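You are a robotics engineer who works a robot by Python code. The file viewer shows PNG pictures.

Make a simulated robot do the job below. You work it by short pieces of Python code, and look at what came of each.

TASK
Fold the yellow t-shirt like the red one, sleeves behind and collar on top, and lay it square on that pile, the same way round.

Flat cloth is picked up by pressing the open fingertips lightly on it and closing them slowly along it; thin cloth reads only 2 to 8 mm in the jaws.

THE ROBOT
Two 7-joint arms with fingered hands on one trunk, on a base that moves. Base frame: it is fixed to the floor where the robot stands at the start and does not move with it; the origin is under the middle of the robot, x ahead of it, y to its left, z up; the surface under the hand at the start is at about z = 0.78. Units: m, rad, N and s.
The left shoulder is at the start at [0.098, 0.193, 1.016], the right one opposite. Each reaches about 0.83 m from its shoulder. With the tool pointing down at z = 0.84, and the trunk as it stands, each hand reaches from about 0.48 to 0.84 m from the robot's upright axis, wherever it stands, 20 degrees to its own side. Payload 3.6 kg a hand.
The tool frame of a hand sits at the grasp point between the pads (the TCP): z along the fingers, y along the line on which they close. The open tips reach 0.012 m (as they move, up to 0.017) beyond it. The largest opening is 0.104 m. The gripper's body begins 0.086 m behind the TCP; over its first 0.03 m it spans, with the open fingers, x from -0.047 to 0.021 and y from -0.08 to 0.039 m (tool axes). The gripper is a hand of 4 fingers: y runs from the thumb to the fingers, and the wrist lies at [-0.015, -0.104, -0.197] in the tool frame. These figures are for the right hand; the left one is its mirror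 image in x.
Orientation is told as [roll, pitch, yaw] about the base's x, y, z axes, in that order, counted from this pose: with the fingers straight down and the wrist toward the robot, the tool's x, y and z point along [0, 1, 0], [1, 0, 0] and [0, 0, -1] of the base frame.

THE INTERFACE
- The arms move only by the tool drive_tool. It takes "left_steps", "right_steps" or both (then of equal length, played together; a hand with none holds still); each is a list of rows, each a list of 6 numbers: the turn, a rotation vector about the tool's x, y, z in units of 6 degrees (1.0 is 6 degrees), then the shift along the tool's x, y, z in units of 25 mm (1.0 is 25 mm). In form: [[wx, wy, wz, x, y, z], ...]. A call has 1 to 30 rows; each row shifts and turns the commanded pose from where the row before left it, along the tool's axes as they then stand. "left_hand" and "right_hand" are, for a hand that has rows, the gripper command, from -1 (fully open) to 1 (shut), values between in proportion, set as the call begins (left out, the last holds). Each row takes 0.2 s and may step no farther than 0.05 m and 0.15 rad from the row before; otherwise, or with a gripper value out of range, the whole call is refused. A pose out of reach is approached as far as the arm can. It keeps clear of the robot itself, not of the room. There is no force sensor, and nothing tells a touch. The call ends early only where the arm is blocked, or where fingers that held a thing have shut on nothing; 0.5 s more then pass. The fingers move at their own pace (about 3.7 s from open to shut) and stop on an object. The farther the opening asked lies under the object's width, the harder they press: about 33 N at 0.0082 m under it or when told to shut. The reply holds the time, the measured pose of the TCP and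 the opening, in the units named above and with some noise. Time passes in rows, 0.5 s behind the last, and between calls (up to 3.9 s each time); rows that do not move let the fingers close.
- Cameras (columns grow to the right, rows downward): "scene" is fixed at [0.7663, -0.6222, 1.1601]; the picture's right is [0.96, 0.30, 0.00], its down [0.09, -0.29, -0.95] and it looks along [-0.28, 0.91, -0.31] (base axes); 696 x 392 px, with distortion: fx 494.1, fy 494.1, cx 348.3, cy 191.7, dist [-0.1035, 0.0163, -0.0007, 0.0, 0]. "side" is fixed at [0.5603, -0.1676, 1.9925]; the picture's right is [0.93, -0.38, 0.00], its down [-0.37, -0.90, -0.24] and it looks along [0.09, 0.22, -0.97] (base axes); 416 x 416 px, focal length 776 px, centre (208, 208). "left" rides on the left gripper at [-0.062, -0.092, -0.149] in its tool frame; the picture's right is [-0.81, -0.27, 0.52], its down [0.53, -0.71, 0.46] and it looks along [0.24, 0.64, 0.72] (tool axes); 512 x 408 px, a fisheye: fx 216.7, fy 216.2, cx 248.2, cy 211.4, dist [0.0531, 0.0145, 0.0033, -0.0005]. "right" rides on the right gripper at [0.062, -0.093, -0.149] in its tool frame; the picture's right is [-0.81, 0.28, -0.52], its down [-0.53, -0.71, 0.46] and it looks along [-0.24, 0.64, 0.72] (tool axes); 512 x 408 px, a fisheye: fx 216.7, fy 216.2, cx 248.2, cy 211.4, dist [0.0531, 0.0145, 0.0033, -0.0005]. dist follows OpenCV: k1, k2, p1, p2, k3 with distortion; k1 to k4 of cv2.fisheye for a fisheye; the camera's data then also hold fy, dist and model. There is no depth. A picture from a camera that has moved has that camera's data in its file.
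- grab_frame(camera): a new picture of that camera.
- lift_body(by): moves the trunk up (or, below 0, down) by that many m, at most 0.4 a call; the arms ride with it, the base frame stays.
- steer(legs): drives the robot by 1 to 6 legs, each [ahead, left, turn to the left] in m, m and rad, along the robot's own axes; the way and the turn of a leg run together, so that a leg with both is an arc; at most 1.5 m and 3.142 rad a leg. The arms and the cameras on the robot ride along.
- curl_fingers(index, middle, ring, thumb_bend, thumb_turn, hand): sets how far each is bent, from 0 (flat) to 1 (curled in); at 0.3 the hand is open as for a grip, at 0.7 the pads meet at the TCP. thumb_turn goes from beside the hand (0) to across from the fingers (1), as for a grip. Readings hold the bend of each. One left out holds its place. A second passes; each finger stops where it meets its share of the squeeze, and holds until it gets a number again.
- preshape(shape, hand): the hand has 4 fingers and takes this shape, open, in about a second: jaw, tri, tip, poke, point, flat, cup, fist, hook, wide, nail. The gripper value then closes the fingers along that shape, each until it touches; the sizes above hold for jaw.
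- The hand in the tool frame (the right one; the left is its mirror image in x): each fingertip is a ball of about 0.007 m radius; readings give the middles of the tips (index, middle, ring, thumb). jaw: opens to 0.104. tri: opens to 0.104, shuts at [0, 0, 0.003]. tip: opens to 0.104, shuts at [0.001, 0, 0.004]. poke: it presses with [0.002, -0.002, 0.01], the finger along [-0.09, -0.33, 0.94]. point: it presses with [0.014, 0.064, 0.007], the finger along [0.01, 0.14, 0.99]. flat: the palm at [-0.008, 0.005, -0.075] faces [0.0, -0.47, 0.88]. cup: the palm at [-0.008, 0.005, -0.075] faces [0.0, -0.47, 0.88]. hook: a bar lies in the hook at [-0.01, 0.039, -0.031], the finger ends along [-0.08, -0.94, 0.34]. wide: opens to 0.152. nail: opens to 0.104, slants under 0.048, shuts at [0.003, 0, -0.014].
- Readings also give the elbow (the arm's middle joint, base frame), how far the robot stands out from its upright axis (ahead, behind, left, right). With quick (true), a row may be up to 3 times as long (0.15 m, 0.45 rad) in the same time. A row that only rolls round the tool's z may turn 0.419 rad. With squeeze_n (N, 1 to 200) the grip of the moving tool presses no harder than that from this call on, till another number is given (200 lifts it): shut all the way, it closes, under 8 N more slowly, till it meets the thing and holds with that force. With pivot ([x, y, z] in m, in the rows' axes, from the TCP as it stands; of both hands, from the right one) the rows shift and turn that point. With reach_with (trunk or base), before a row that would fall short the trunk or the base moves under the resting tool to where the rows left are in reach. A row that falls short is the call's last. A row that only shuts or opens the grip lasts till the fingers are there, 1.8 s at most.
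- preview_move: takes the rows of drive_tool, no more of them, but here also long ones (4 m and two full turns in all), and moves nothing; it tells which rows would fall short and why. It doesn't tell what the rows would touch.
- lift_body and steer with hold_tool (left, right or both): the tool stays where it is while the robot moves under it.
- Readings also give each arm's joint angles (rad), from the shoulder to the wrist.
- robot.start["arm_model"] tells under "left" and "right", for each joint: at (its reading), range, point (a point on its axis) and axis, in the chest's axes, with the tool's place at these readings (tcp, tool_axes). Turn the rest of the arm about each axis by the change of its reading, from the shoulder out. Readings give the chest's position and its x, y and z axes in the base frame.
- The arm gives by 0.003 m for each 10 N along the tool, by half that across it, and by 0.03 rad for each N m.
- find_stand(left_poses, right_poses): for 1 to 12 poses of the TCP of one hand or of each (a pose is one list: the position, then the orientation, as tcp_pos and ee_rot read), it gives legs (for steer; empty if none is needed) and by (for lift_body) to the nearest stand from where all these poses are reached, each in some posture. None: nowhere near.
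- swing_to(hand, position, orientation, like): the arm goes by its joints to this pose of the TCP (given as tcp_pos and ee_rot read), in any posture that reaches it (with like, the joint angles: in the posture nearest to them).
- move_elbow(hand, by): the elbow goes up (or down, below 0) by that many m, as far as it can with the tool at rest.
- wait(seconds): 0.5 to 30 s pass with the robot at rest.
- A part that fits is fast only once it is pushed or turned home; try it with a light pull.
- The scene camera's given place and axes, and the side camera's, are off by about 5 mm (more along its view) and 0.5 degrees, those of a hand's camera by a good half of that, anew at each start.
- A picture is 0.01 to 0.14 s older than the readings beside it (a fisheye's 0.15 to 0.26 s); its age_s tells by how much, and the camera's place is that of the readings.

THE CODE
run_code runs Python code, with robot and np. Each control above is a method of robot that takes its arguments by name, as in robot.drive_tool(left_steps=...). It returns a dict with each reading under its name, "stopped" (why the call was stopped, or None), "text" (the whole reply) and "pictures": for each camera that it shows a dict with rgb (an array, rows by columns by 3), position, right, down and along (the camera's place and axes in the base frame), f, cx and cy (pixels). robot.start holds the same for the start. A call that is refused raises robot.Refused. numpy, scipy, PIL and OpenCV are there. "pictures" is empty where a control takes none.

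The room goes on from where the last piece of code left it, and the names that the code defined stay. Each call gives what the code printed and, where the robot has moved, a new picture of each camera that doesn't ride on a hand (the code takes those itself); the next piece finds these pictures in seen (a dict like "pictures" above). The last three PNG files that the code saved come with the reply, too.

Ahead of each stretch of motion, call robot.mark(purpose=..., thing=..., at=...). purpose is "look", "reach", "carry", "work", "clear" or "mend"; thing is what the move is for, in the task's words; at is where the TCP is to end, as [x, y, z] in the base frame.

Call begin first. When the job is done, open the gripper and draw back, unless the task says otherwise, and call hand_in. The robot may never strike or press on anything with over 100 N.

Request:
begin()

```text
The code runs in /workdir/runs/start0.
clock: 0.0
left_tcp_pos: [0.5535, 0.2196, 1.021]
left_ee_rot: [0.0, 0.0, 0.0]
left_grip_width: 0.1037
left_shape: jaw
left_bend: [0.3, 0.3, 0.3, 0.3, 0.97]
left_fingertips: [[-0.0053, 0.0579, 0.003], [0.0109, 0.059, 0.0045], [0.0286, 0.0598, 0.0], [0.0003, -0.0591, 0.0019]]
left_joint angles: [2.412, 0.941, -1.141, 1.852, 1.335, -1.695, 0.841]
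left_elbow: [0.297, 0.429, 1.067]
right_tcp_pos: [0.4313, -0.1475, 1.012]
right_ee_rot: [0.0, 0.0, 0.0]
right_grip_width: 0.1037
right_shape: jaw
right_bend: [0.3, 0.3, 0.3, 0.3, 0.97]
right_fingertips: [[0.0055, 0.0586, 0.0028], [-0.011, 0.0595, 0.0037], [-0.0281, 0.0591, -0.0003], [0.0001, -0.0595, 0.0023]]
right_joint angles: [2.665, 0.951, -1.283, 2.292, -1.574, 1.74, -1.819]
right_elbow: [0.278, -0.43, 1.111]
trunk travel left (down, up): [-0.243, 0.293]
robot x, y, heading: [-0.0025, 0.0023, 0.002]
stands out: [0.63, 0.29, 0.5, 0.5]
chest position: [0.0816, 0.0, 1.028]
chest axes: [[0.7976, 0.0, -0.6032], [0.0, 1.0, 0.0], [0.6032, 0.0, 0.7976]]
at 0 s; pictures: scene, side
```

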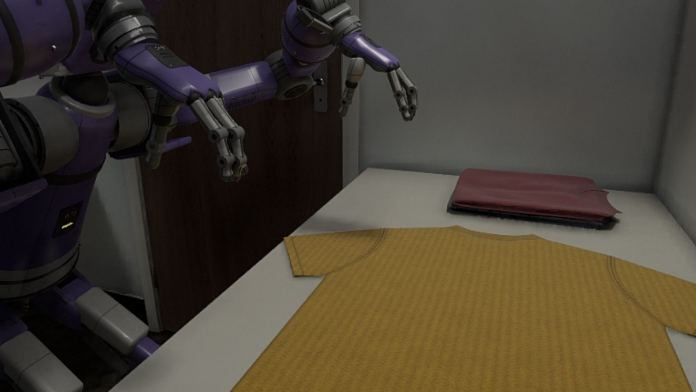

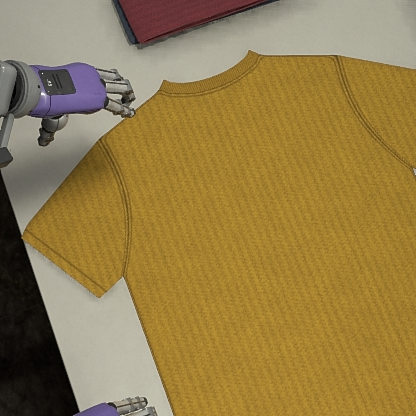

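```python
import numpy as np, cv2
from PIL import Image
print(robot.start.keys())
P={}
for c in ['scene','side','left','right']:
    r=robot.grab_frame(camera=c)
    print(r.keys() if c=='scene' else '')
    p=r['pictures'][c]
    P[c]=p
    print(c,{k:v for k,v in p.items() if k!='rgb'})
def up(img,s): return cv2.resize(img,None,fx=s,fy=s,interpolation=cv2.INTER_CUBIC)
Image.fromarray(up(P['scene']['rgb'],2)).save('scene.png')
Image.fromarray(up(P['side']['rgb'],2.5)).save('side.png')
Image.fromarray(np.hstack([up(P['left']['rgb'],1.7),up(P['right']['rgb'],1.7)])).save('hands.png')
print(robot.start['arm_model'])
```

```text
dict_keys(['stopped', 'text', 'clock', 'left_tcp_pos', 'left_ee_rot', 'left_grip_width', 'left_shape', 'left_bend', 'left_fingertips', 'left_joint angles', 'left_elbow', 'right_tcp_pos', 'right_ee_rot', 'right_grip_width', 'right_shape', 'right_bend', 'right_fingertips', 'right_joint angles', 'right_elbow', 'trunk travel left (down, up)', 'robot x, y, heading', 'stands out', 'chest position', 'chest axes', 'pictures', 'arm_model'])
dict_keys(['stopped', 'text', 'taken', 'pictures'])
scene {'position': array([ 0.7663, -0.6222,  1.1601]), 'right': array([0.9554, 0.2954, 0.    ]), 'down': array([ 0.0912, -0.2948, -0.9512]), 'along': array([-0.281 ,  0.9087, -0.3086]), 'f': 494.1, 'cx': 348.3, 'cy': 191.7, 'fy': 494.1, 'dist': array([-0.1035,  0.0163, -0.0007,  0.    ,  0.    ]), 'model': 'radial', 'age_s': 0.039}

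side {'position': array([ 0.5603, -0.1676,  1.9925]), 'right': array([ 0.9257, -0.3782,  0.    ]), 'down': array([-0.3672, -0.8986, -0.2401]), 'along': array([ 0.0908,  0.2223, -0.9707]), 'f': 776.3, 'cx': 208.0, 'cy': 208.0, 'age_s': 0.05}

left {'position': array([0.4624, 0.1578, 1.1705]), 'right': array([-0.2741, -0.8107, -0.5174]), 'down': array([-0.7143,  0.5319, -0.4549]), 'along': array([ 0.6439,  0.2448, -0.7248]), 'f': 216.7, 'cx': 248.2, 'cy': 211.4, 'fy': 216.2, 'dist': array([ 0.0531,  0.0145,  0.0033, -0.0005]), 'model': 'fisheye', 'age_s': 0.196}

right {'position': array([ 0.3379, -0.0852,  1.1612]), 'right': array([ 0.2763, -0.8108,  0.516 ]), 'down': array([-0.713 , -0.5329, -0.4557]), 'along': array([ 0.6444, -0.2419, -0.7254]), 'f': 216.7, 'cx': 248.2, 'cy': 211.4, 'fy': 216.2, 'dist': array([ 0.0531,  0.0145,  0.0033, -0.0005]), 'model': 'fisheye', 'age_s': 0.232}
{'left': {'at': [2.41274, 0.94056, -1.14179, 1.85145, 1.335, -1.69402, 0.84055], 'range': [[-1.15192, 2.96706], [-0.40143, 2.56563], [-2.56563, 2.56563], [0.03491, 2.51327], [-2.86234, 2.86234], [-2.00713, 2.00713], [-3.00197, 3.00197]], 'point': [[0.02, 0.1246, 0.0], [0.02, 0.1926, 0.0], [0.0567, 0.2682, 0.0411], [0.1477, 0.429, 0.1612], [0.1659, 0.3793, 0.242], [0.1783, 0.2346, 0.3735], [0.2312, 0.2346, 0.3584]], 'axis': [[0.0, -1.0, 0.0], [-0.7459, 0.0, 0.666], [-0.3925, -0.8079, -0.4396], [0.9022, -0.2452, -0.3549], [-0.0633, 0.7387, -0.6711], [-0.2041, -0.6678, -0.7158], [-0.9617, 0.0002, 0.274]], 'slides': [False, False, False, False, False, False, False], 'tcp': [0.3806, 0.2195, 0.2791], 'tool_axes': [[-0.0001, 1.0, -0.001], [0.7976, 0.0007, 0.6031], [0.6031, -0.0007, -0.7976]]}, 'right': {'at': [2.66477, 0.95173, -1.28194, 2.29092, -1.57481, 1.74044, -1.81916], 'range': [[-1.15192, 2.96706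], [-0.40143, 2.56563], [-2.56563, 2.56563], [0.03491, 2.51327], [-2.86234, 2.86234], [-2.00713, 2.00713], [-3.00197, 3.00197]], 'point': [[0.02, -0.1246, 0.0], [0.02, -0.1926, 0.0], [0.0449, -0.2688, 0.0483], [0.1062, -0.4305, 0.1849], [0.1051, -0.3496, 0.2378], [0.0862, -0.1625, 0.2926], [0.1391, -0.1625, 0.2775]], 'axis': [[0.0, -1.0, 0.0], [0.8884, 0.0, -0.459], [0.2664, -0.8144, 0.5156], [-0.9581, -0.1653, 0.2339], [-0.0966, 0.9553, 0.2796], [-0.2658, 0.2459, -0.9321], [0.9617, 0.0006, -0.274]], 'slides': [False, False, False, False, False, False, False], 'tcp': [0.2885, -0.1474, 0.1982], 'tool_axes': [[-0.0006, 1.0, 0.0002], [0.7976, 0.0003, 0.6032], [0.6032, 0.0005, -0.7976]]}}
at 0 s; pictures: scene.png, side.png, hands.png
```

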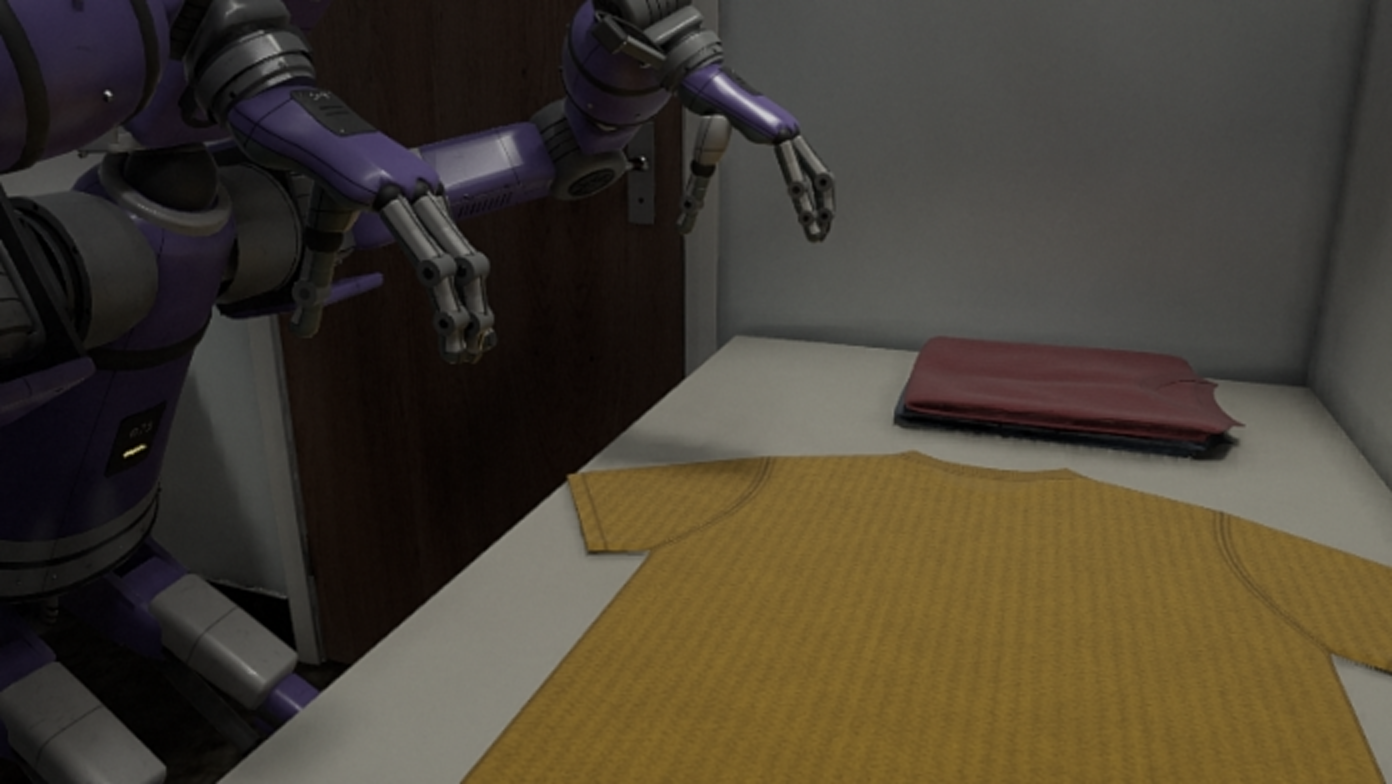

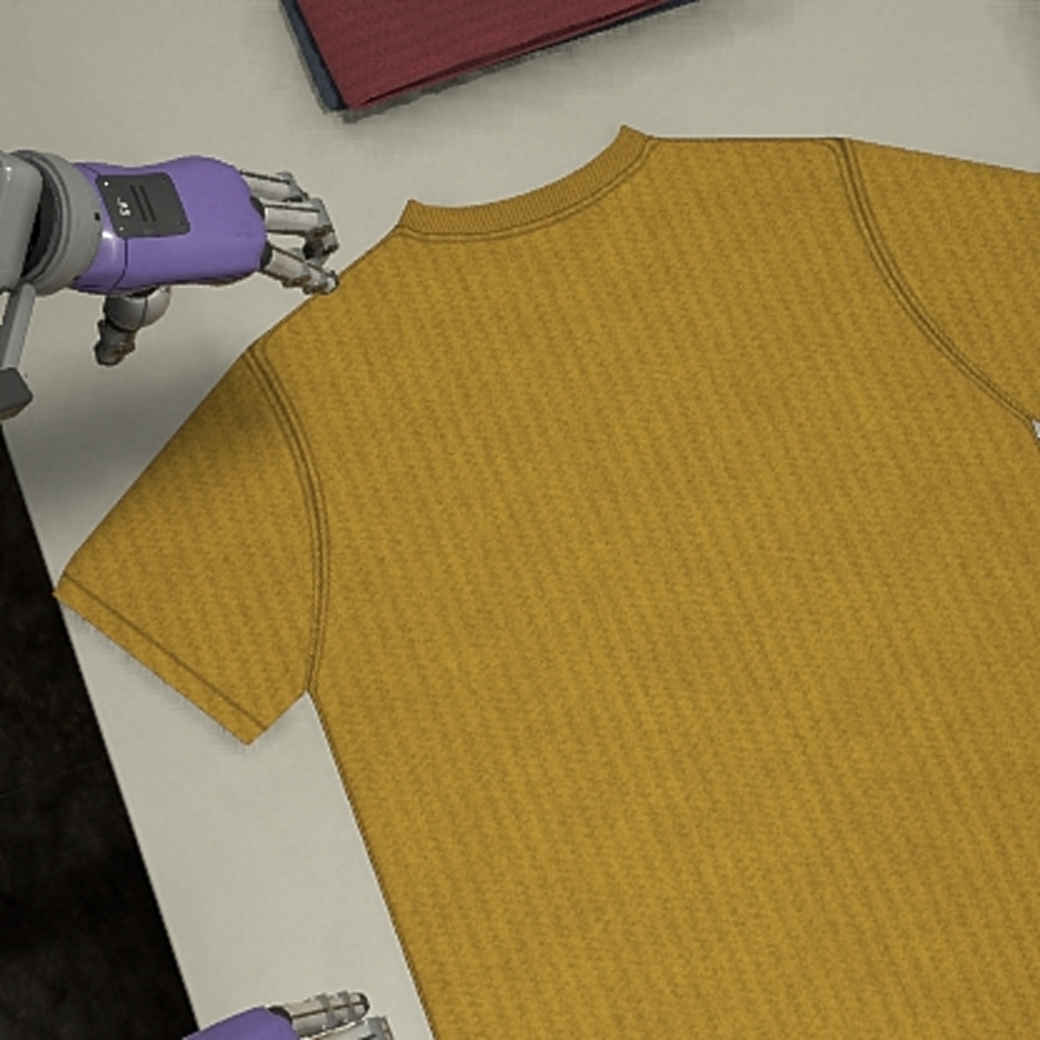

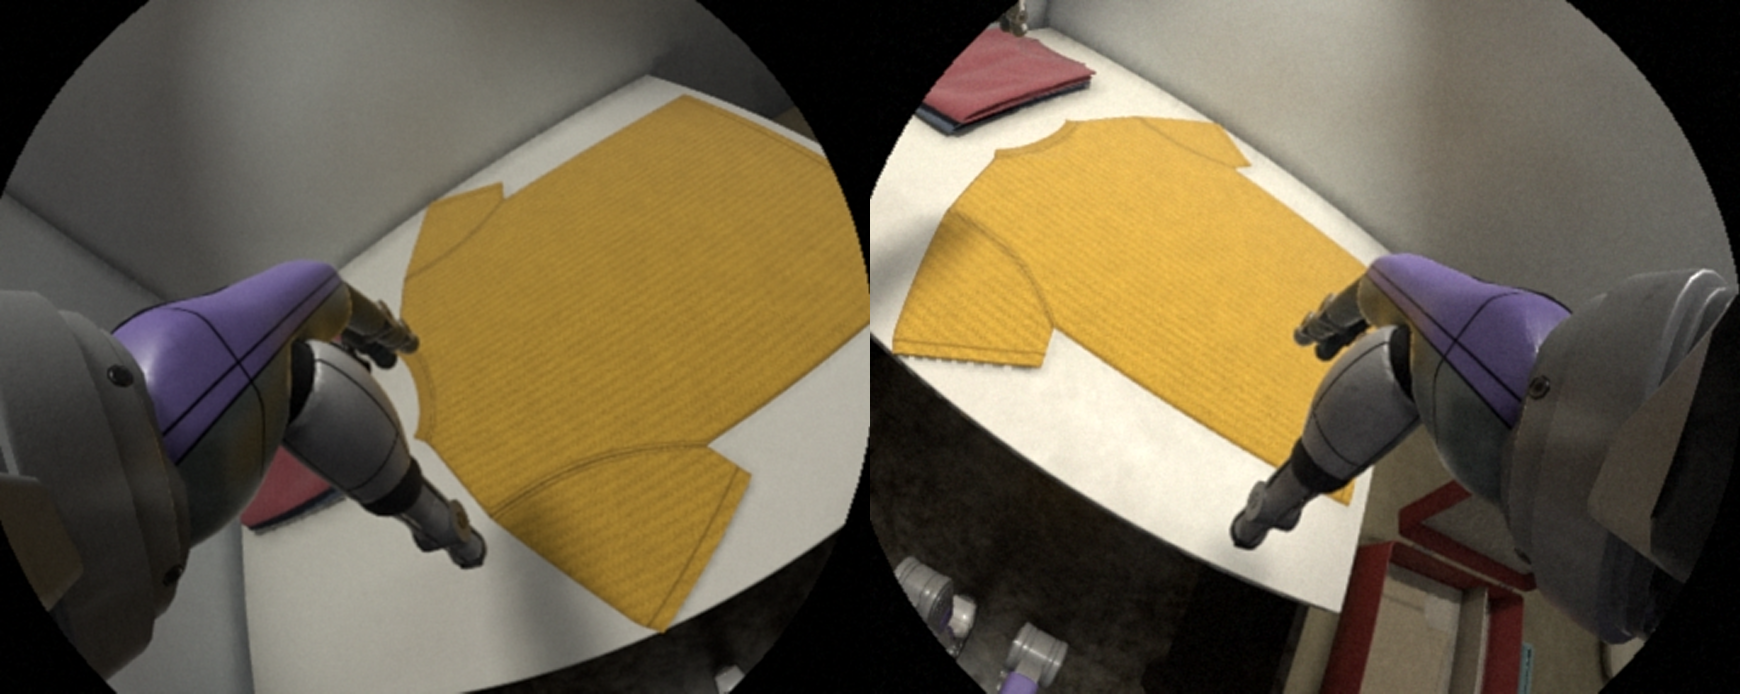

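```python
def proj(p,X):
    X=np.asarray(X,float); d=X-p['position']
    x=d@p['right']; y=d@p['down']; z=d@p['along']
    fy=p.get('fy',p['f']); m=p.get('model')
    if m=='fisheye':
        r=np.hypot(x,y); th=np.arctan2(r,z); k=p['dist']
        td=th*(1+k[0]*th**2+k[1]*th**4+k[2]*th**6+k[3]*th**8)
        s=td/np.maximum(r,1e-9); u=x*s; v=y*s
        u=np.where(th>1.5,1e3,u)
    else:
        zz=np.maximum(z,1e-3); u=x/zz; v=y/zz
        if m=='radial':
            k=p['dist']; r2=u*u+v*v; a=1+k[0]*r2+k[1]*r2*r2+k[4]*r2**3
            u,v=u*a+2*k[2]*u*v+k[3]*(r2+2*u*u), v*a+k[2]*(r2+2*v*v)+2*k[3]*u*v
            u=np.where(r2>1.5,1e3,u)
    return np.stack([p['cx']+p['f']*u,p['cy']+fy*v],-1)
def ray(p,uv):
    fy=p.get('fy',p['f']); m=p.get('model')
    K=np.array([[p['f'],0,p['cx']],[0,fy,p['cy']],[0,0,1.]])
    if m=='fisheye':
        a=np.array([(uv[0]-p['cx'])/p['f'],(uv[1]-p['cy'])/fy]); td=np.linalg.norm(a); th=td;k=p['dist']
        for _ in range(30): th=td/(1+k[0]*th**2+k[1]*th**4+k[2]*th**6+k[3]*th**8)*0.5+th*0.5
        v=np.r_[a/max(td,1e-9)*np.sin(th),np.cos(th)]
    elif m=='radial':
        a=cv2.undistortPoints(np.array([[uv]],float),K,np.array(p['dist']))[0,0]; v=np.r_[a,1]
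    else: v=np.array([(uv[0]-p['cx'])/p['f'],(uv[1]-p['cy'])/fy,1])
    d=v[0]*p['right']+v[1]*p['down']+v[2]*p['along']
    return d/np.linalg.norm(d)
def hit(p,uv,z=0.78):
    d=ray(p,uv); return p['position']+d*(z-p['position'][2])/d[2]
def tri(*obs):
    A=np.zeros((3,3));b=np.zeros(3)
    for p,uv in obs:
        d=ray(p,uv);M=np.eye(3)-np.outer(d,d);A+=M;b+=M@p['position']
    X=np.linalg.solve(A,b)
    return X,[np.round(proj(p,X)-uv,1) for p,uv in obs]
def ortho(p,z=0.78,xr=(0.3,1.25),yr=(-0.55,0.8),res=0.001,grid=True,gain=1.0):
    # picture: up = +x, left = +y
    xs=np.arange(xr[1],xr[0],-res); ys=np.arange(yr[1],yr[0],-res)
    Y,X=np.meshgrid(ys,xs)
    uv=proj(p,np.stack([X,Y,np.full_like(X,z)],-1)).astype(np.float32)
    im=cv2.remap(p['rgb'],uv[...,0],uv[...,1],cv2.INTER_CUBIC)
    im=np.clip(im*gain,0,255).astype(np.uint8)
    if grid:
        ov=im.copy()
        st=0.1 if res>0.0006 else 0.05
        for x in np.arange(np.ceil(xr[0]/st)*st,xr[1],st):
            r=int(round((xr[1]-x)/res)); cv2.line(ov,(0,r),(im.shape[1],r),(0,255,255),1); cv2.putText(im,'%.2f'%x,(2,r-3),0,0.5,(0,255,255),1); cv2.putText(ov,'%.2f'%x,(2,r-3),0,0.5,(0,255,255),1)
        for y in np.arange(np.ceil(yr[0]/st)*st,yr[1],st):
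            c=int(round((yr[1]-y)/res)); cv2.line(ov,(c,0),(c,im.shape[0]),(0,255,255),1); cv2.putText(im,'%.2f'%y,(c+2,14),0,0.5,(0,255,255),1); cv2.putText(ov,'%.2f'%y,(c+2,14),0,0.5,(0,255,255),1)
        im=cv2.addWeighted(im,0.7,ov,0.3,0)
    return im
def save(im,n): Image.fromarray(im).save(n)
save(ortho(P['side']),'o_side.png'); save(ortho(P['left'],gain=1.3),'o_left.png'); save(ortho(P['right']),'o_right.png')
```

```text
at 0 s; pictures: o_side.png, o_left.png, o_right.png
```

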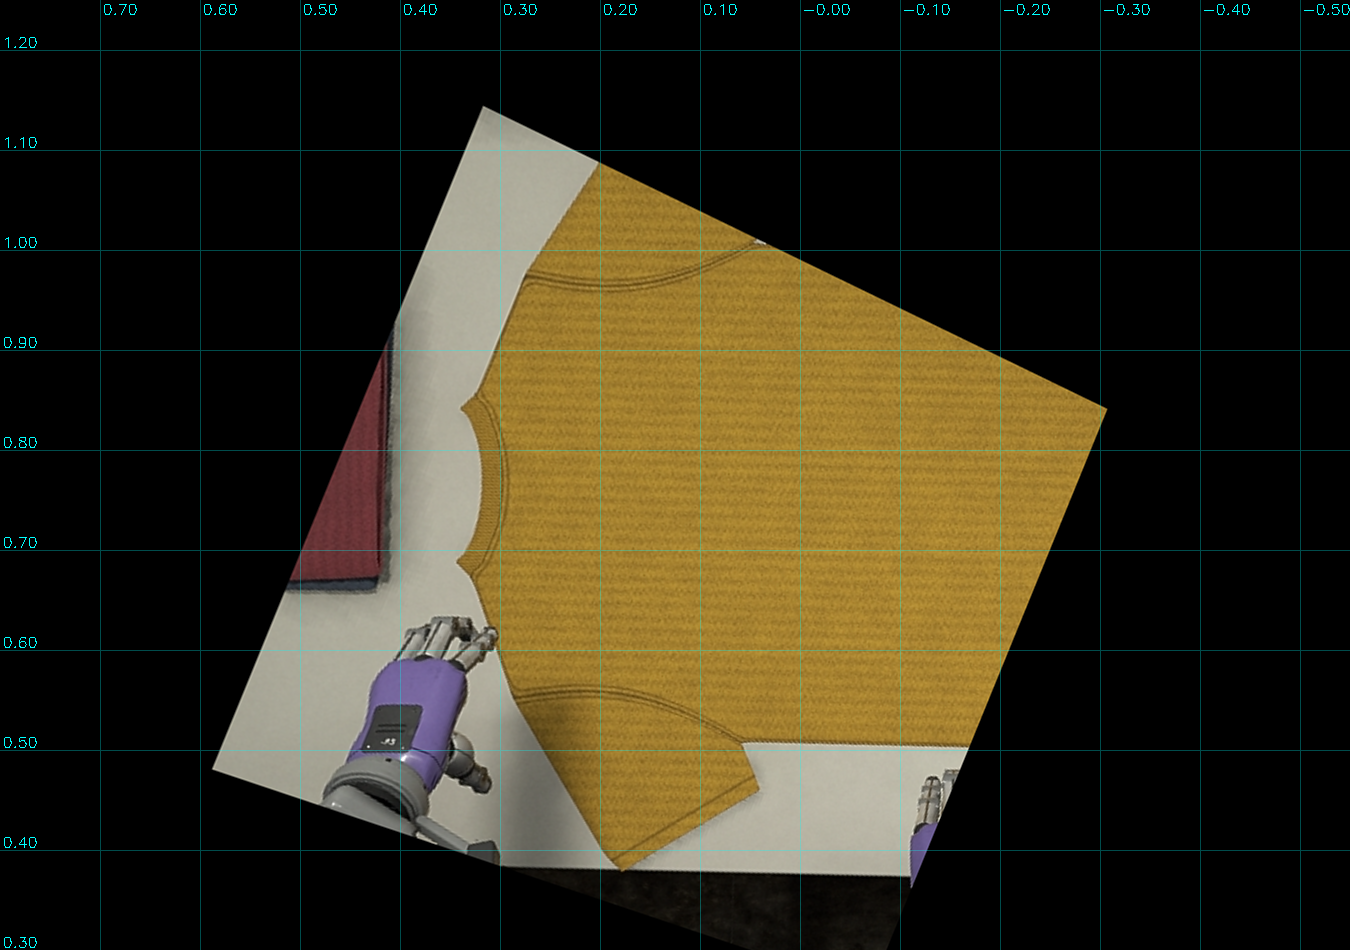

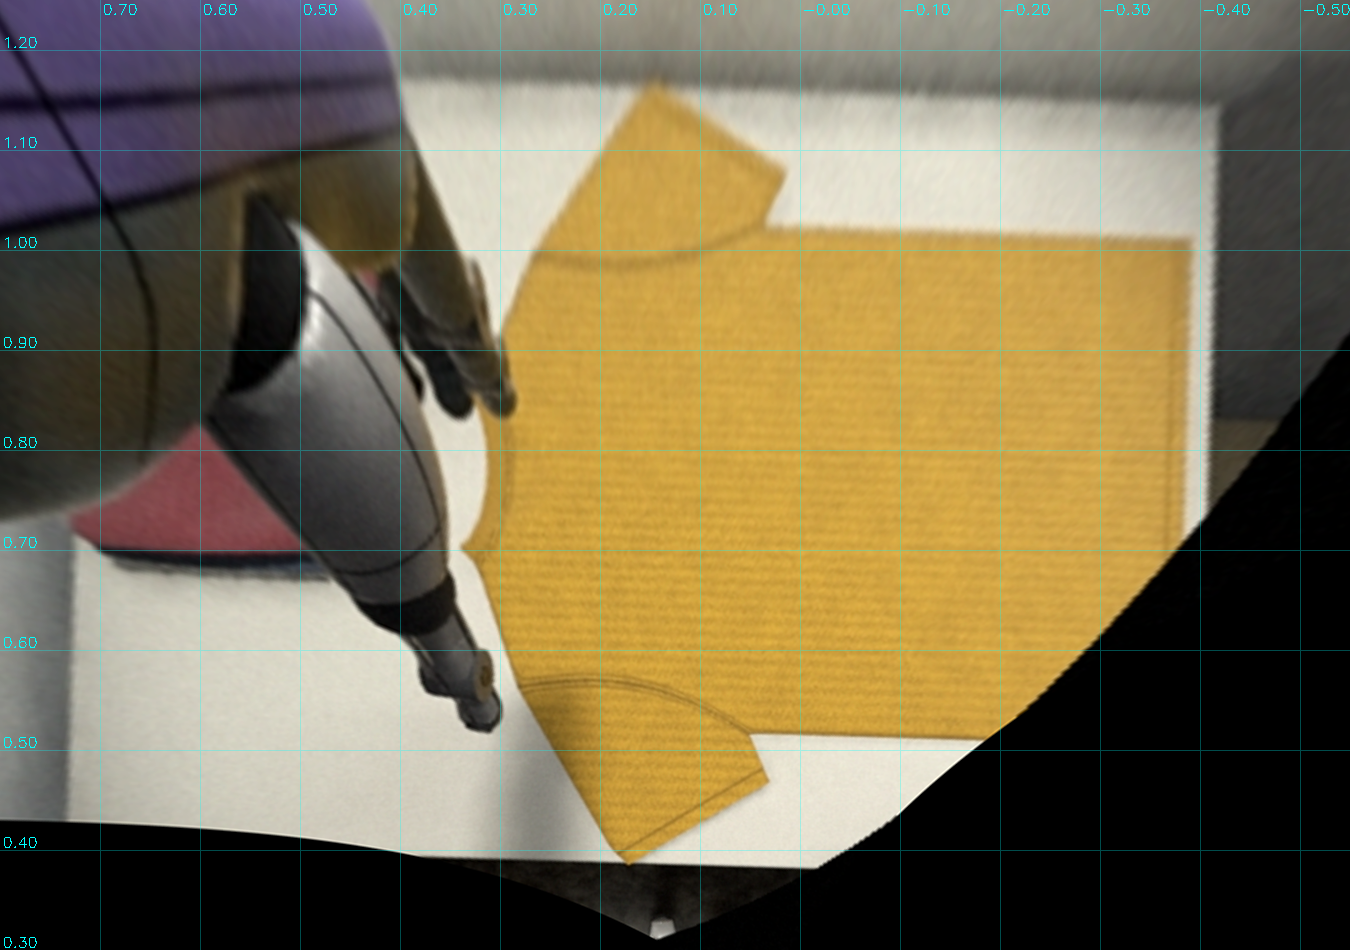

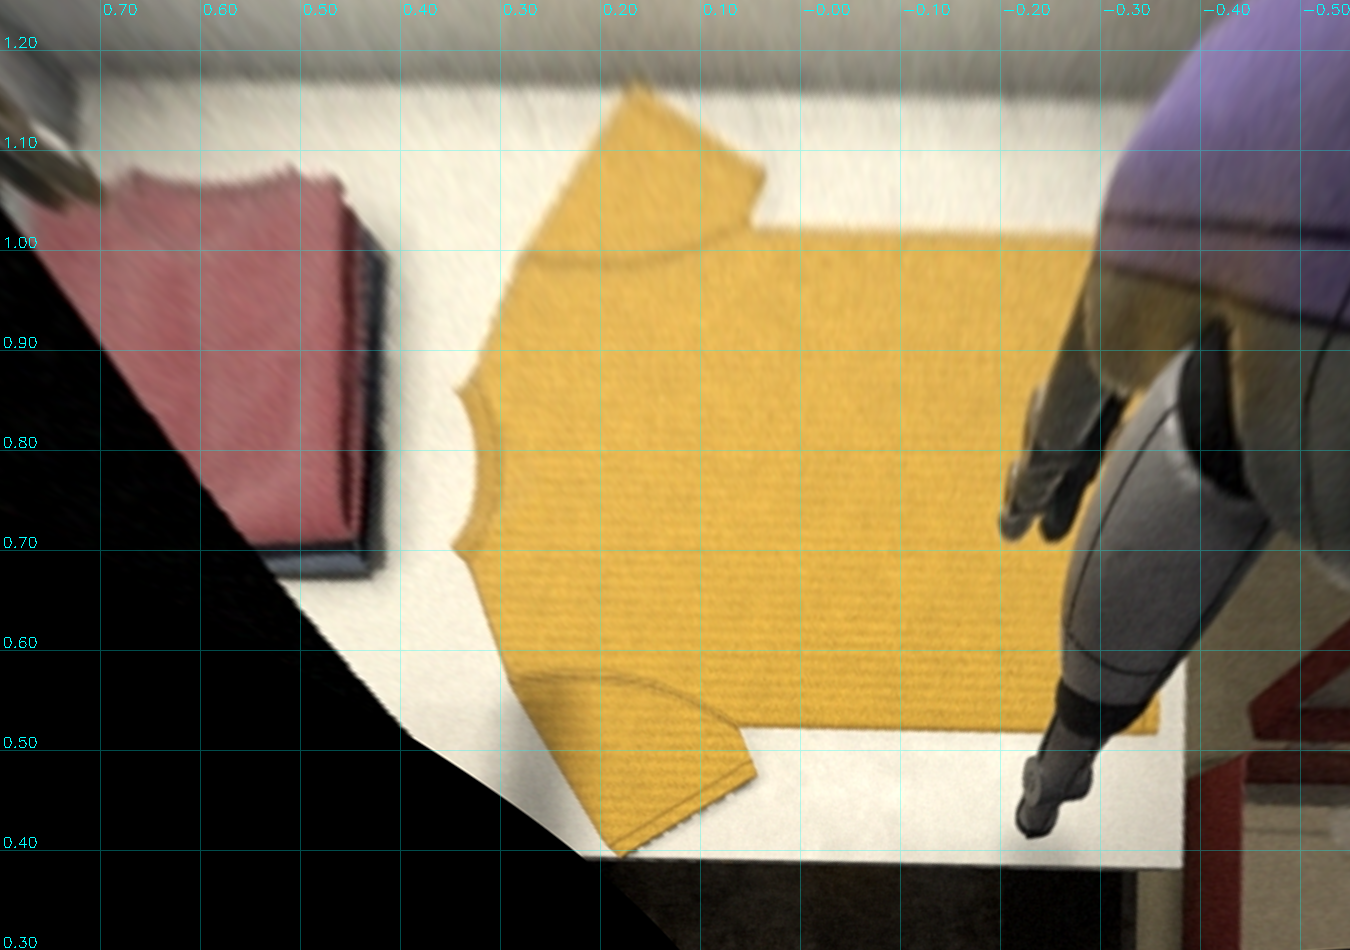

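```python
def avg(c,n=8):
    fs=[robot.grab_frame(camera=c)['pictures'][c] for _ in range(n)]
    p=dict(fs[-1]); p['rgb']=np.mean([f['rgb'].astype(float) for f in fs],0).astype(np.uint8); return p
for c in P: P[c]=avg(c)
P0=dict(P)
def crop(p,x0,y0,x1,y1,s,gain=1.0): return np.clip(up(p['rgb'][y0:y1,x0:x1],s)*gain,0,255).astype(np.uint8)
save(crop(P['scene'],430,150,640,250,7,1.8),'c1.png')
save(crop(P['right'],10,0,150,90,9,1.0),'c2.png')
save(ortho(P['scene'],gain=1.5),'o_scene.png')
```

```text
at 0 s; pictures: c1.png, c2.png, o_scene.png
```

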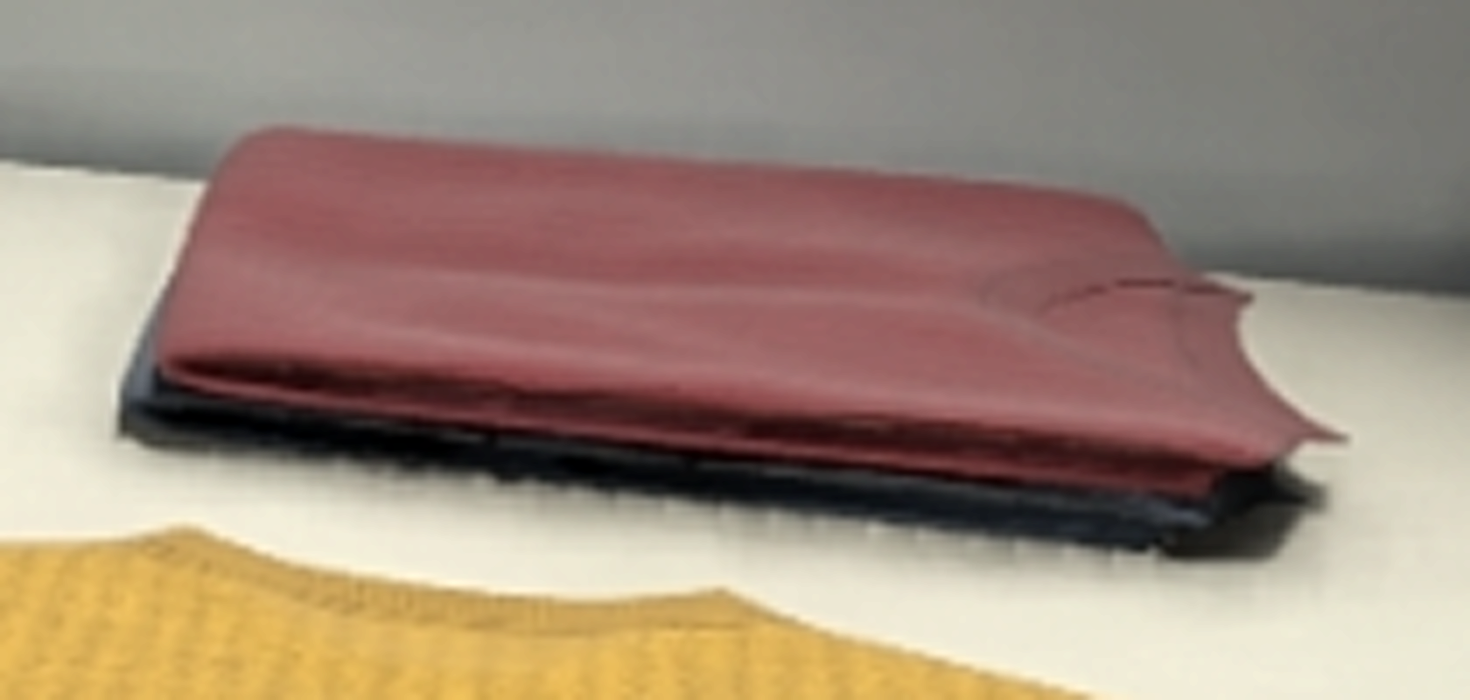

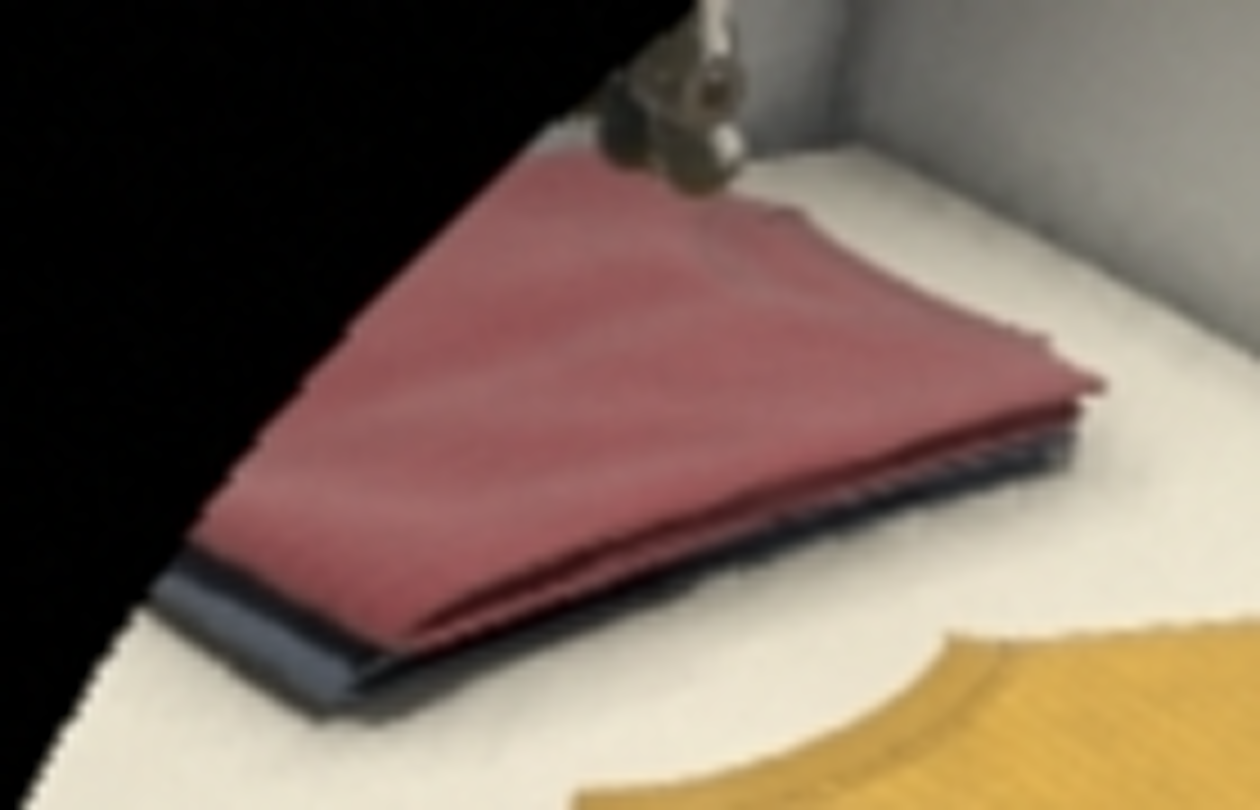

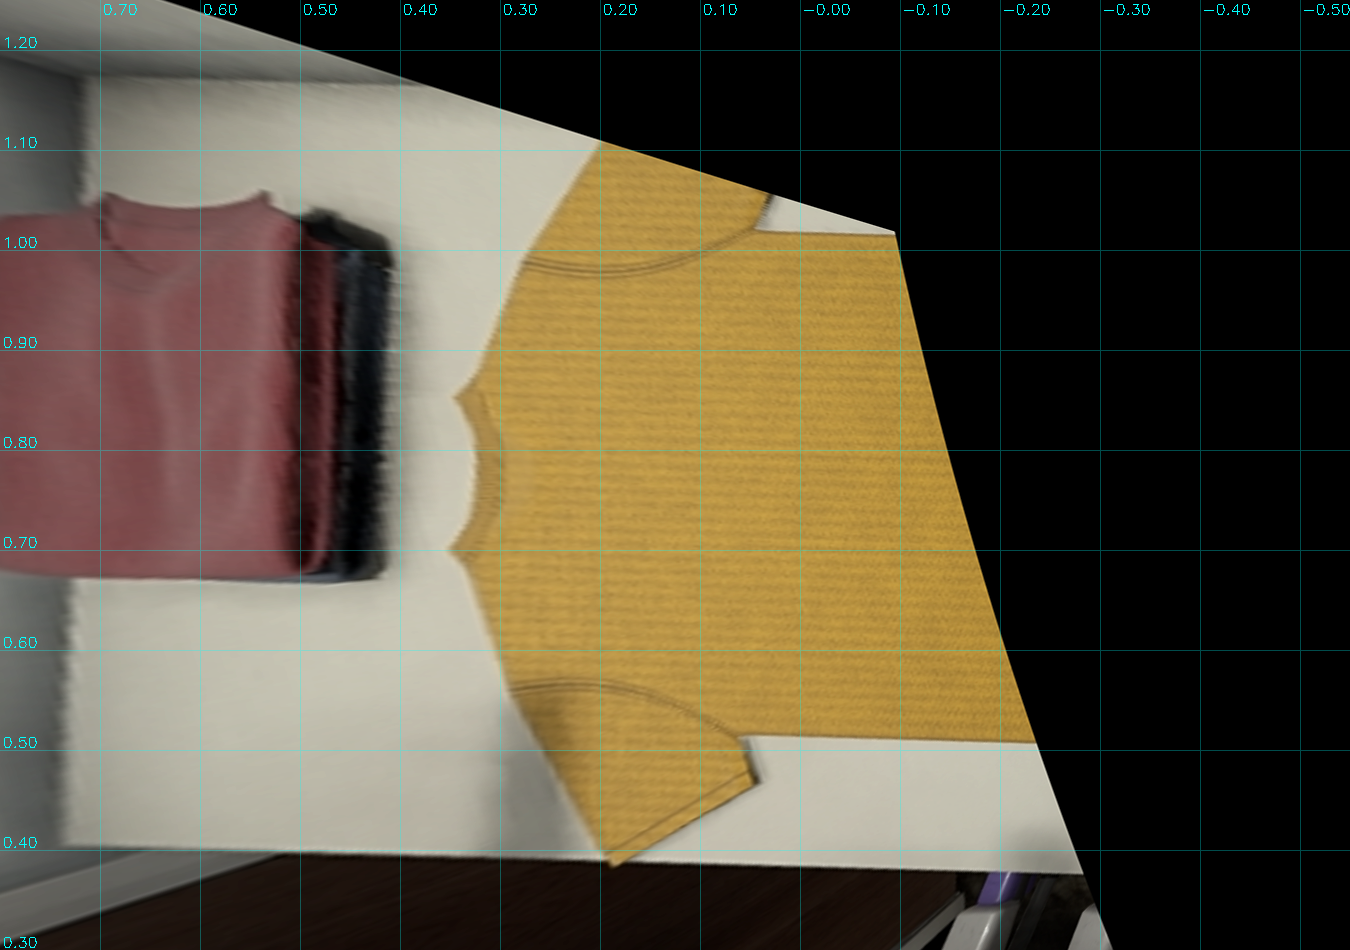

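```python
def fs(l=None,r=None):
    kw={}
    if l is not None: kw['left_poses']=l
    if r is not None: kw['right_poses']=r
    try:
        o=robot.find_stand(**kw); return o['text']
    except Exception as e: return 'ERR '+str(e)
for x in [0.42,0.5,0.85,0.9,0.95,1.0,1.05,1.12]:
    for pit in [0,-0.4]:
        print(x,pit,fs([[x,0.17,0.79,0,pit,0]]))
save(up(P['left']['rgb'],3),'l.png'); save(up(P['right']['rgb'],3),'r.png'); save(np.clip(up(P['scene']['rgb'],2.2)*2.2,0,255).astype(np.uint8),'s.png')
```

```text
0.42 0 legs: []
by: 0.1
0.42 -0.4 legs: []
by: 0.1
0.5 0 legs: []
by: 0.0
0.5 -0.4 legs: []
by: 0.0
0.85 0 legs: [[0.15, 0.0, 0.0]]
by: -0.1
0.85 -0.4 legs: [[0.075, 0.0, 0.0]]
by: -0.1
0.9 0 legs: [[0.225, 0.0, 0.0]]
by: 0.0
0.9 -0.4 legs: [[0.15, 0.0, 0.0]]
by: 0.0
0.95 0 legs: [[0.3, 0.0, 0.0]]
by: 0.0
0.95 -0.4 legs: [[0.225, 0.0, 0.0]]
by: 0.0
1.0 0 legs: [[0.3, 0.0, 0.0], [0.0, 0.0, -0.262]]
by: 0.0
1.0 -0.4 legs: [[0.225, 0.0, 0.0]]
by: -0.1
1.05 0 legs: [[0.3, 0.0, 0.0], [0.0, 0.0, -0.524]]
by: 0.0
1.05 -0.4 legs: [[0.3, 0.0, 0.0]]
by: 0.0
1.12 0 legs: [[0.375, 0.0, 0.0], [0.0, 0.0, -0.262]]
by: 0.1
1.12 -0.4 legs: [[0.3, 0.0, 0.0], [0.0, 0.0, -0.524]]
by: 0.0
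at 0 s; pictures: scene, side, l.png, r.png, s.png
```

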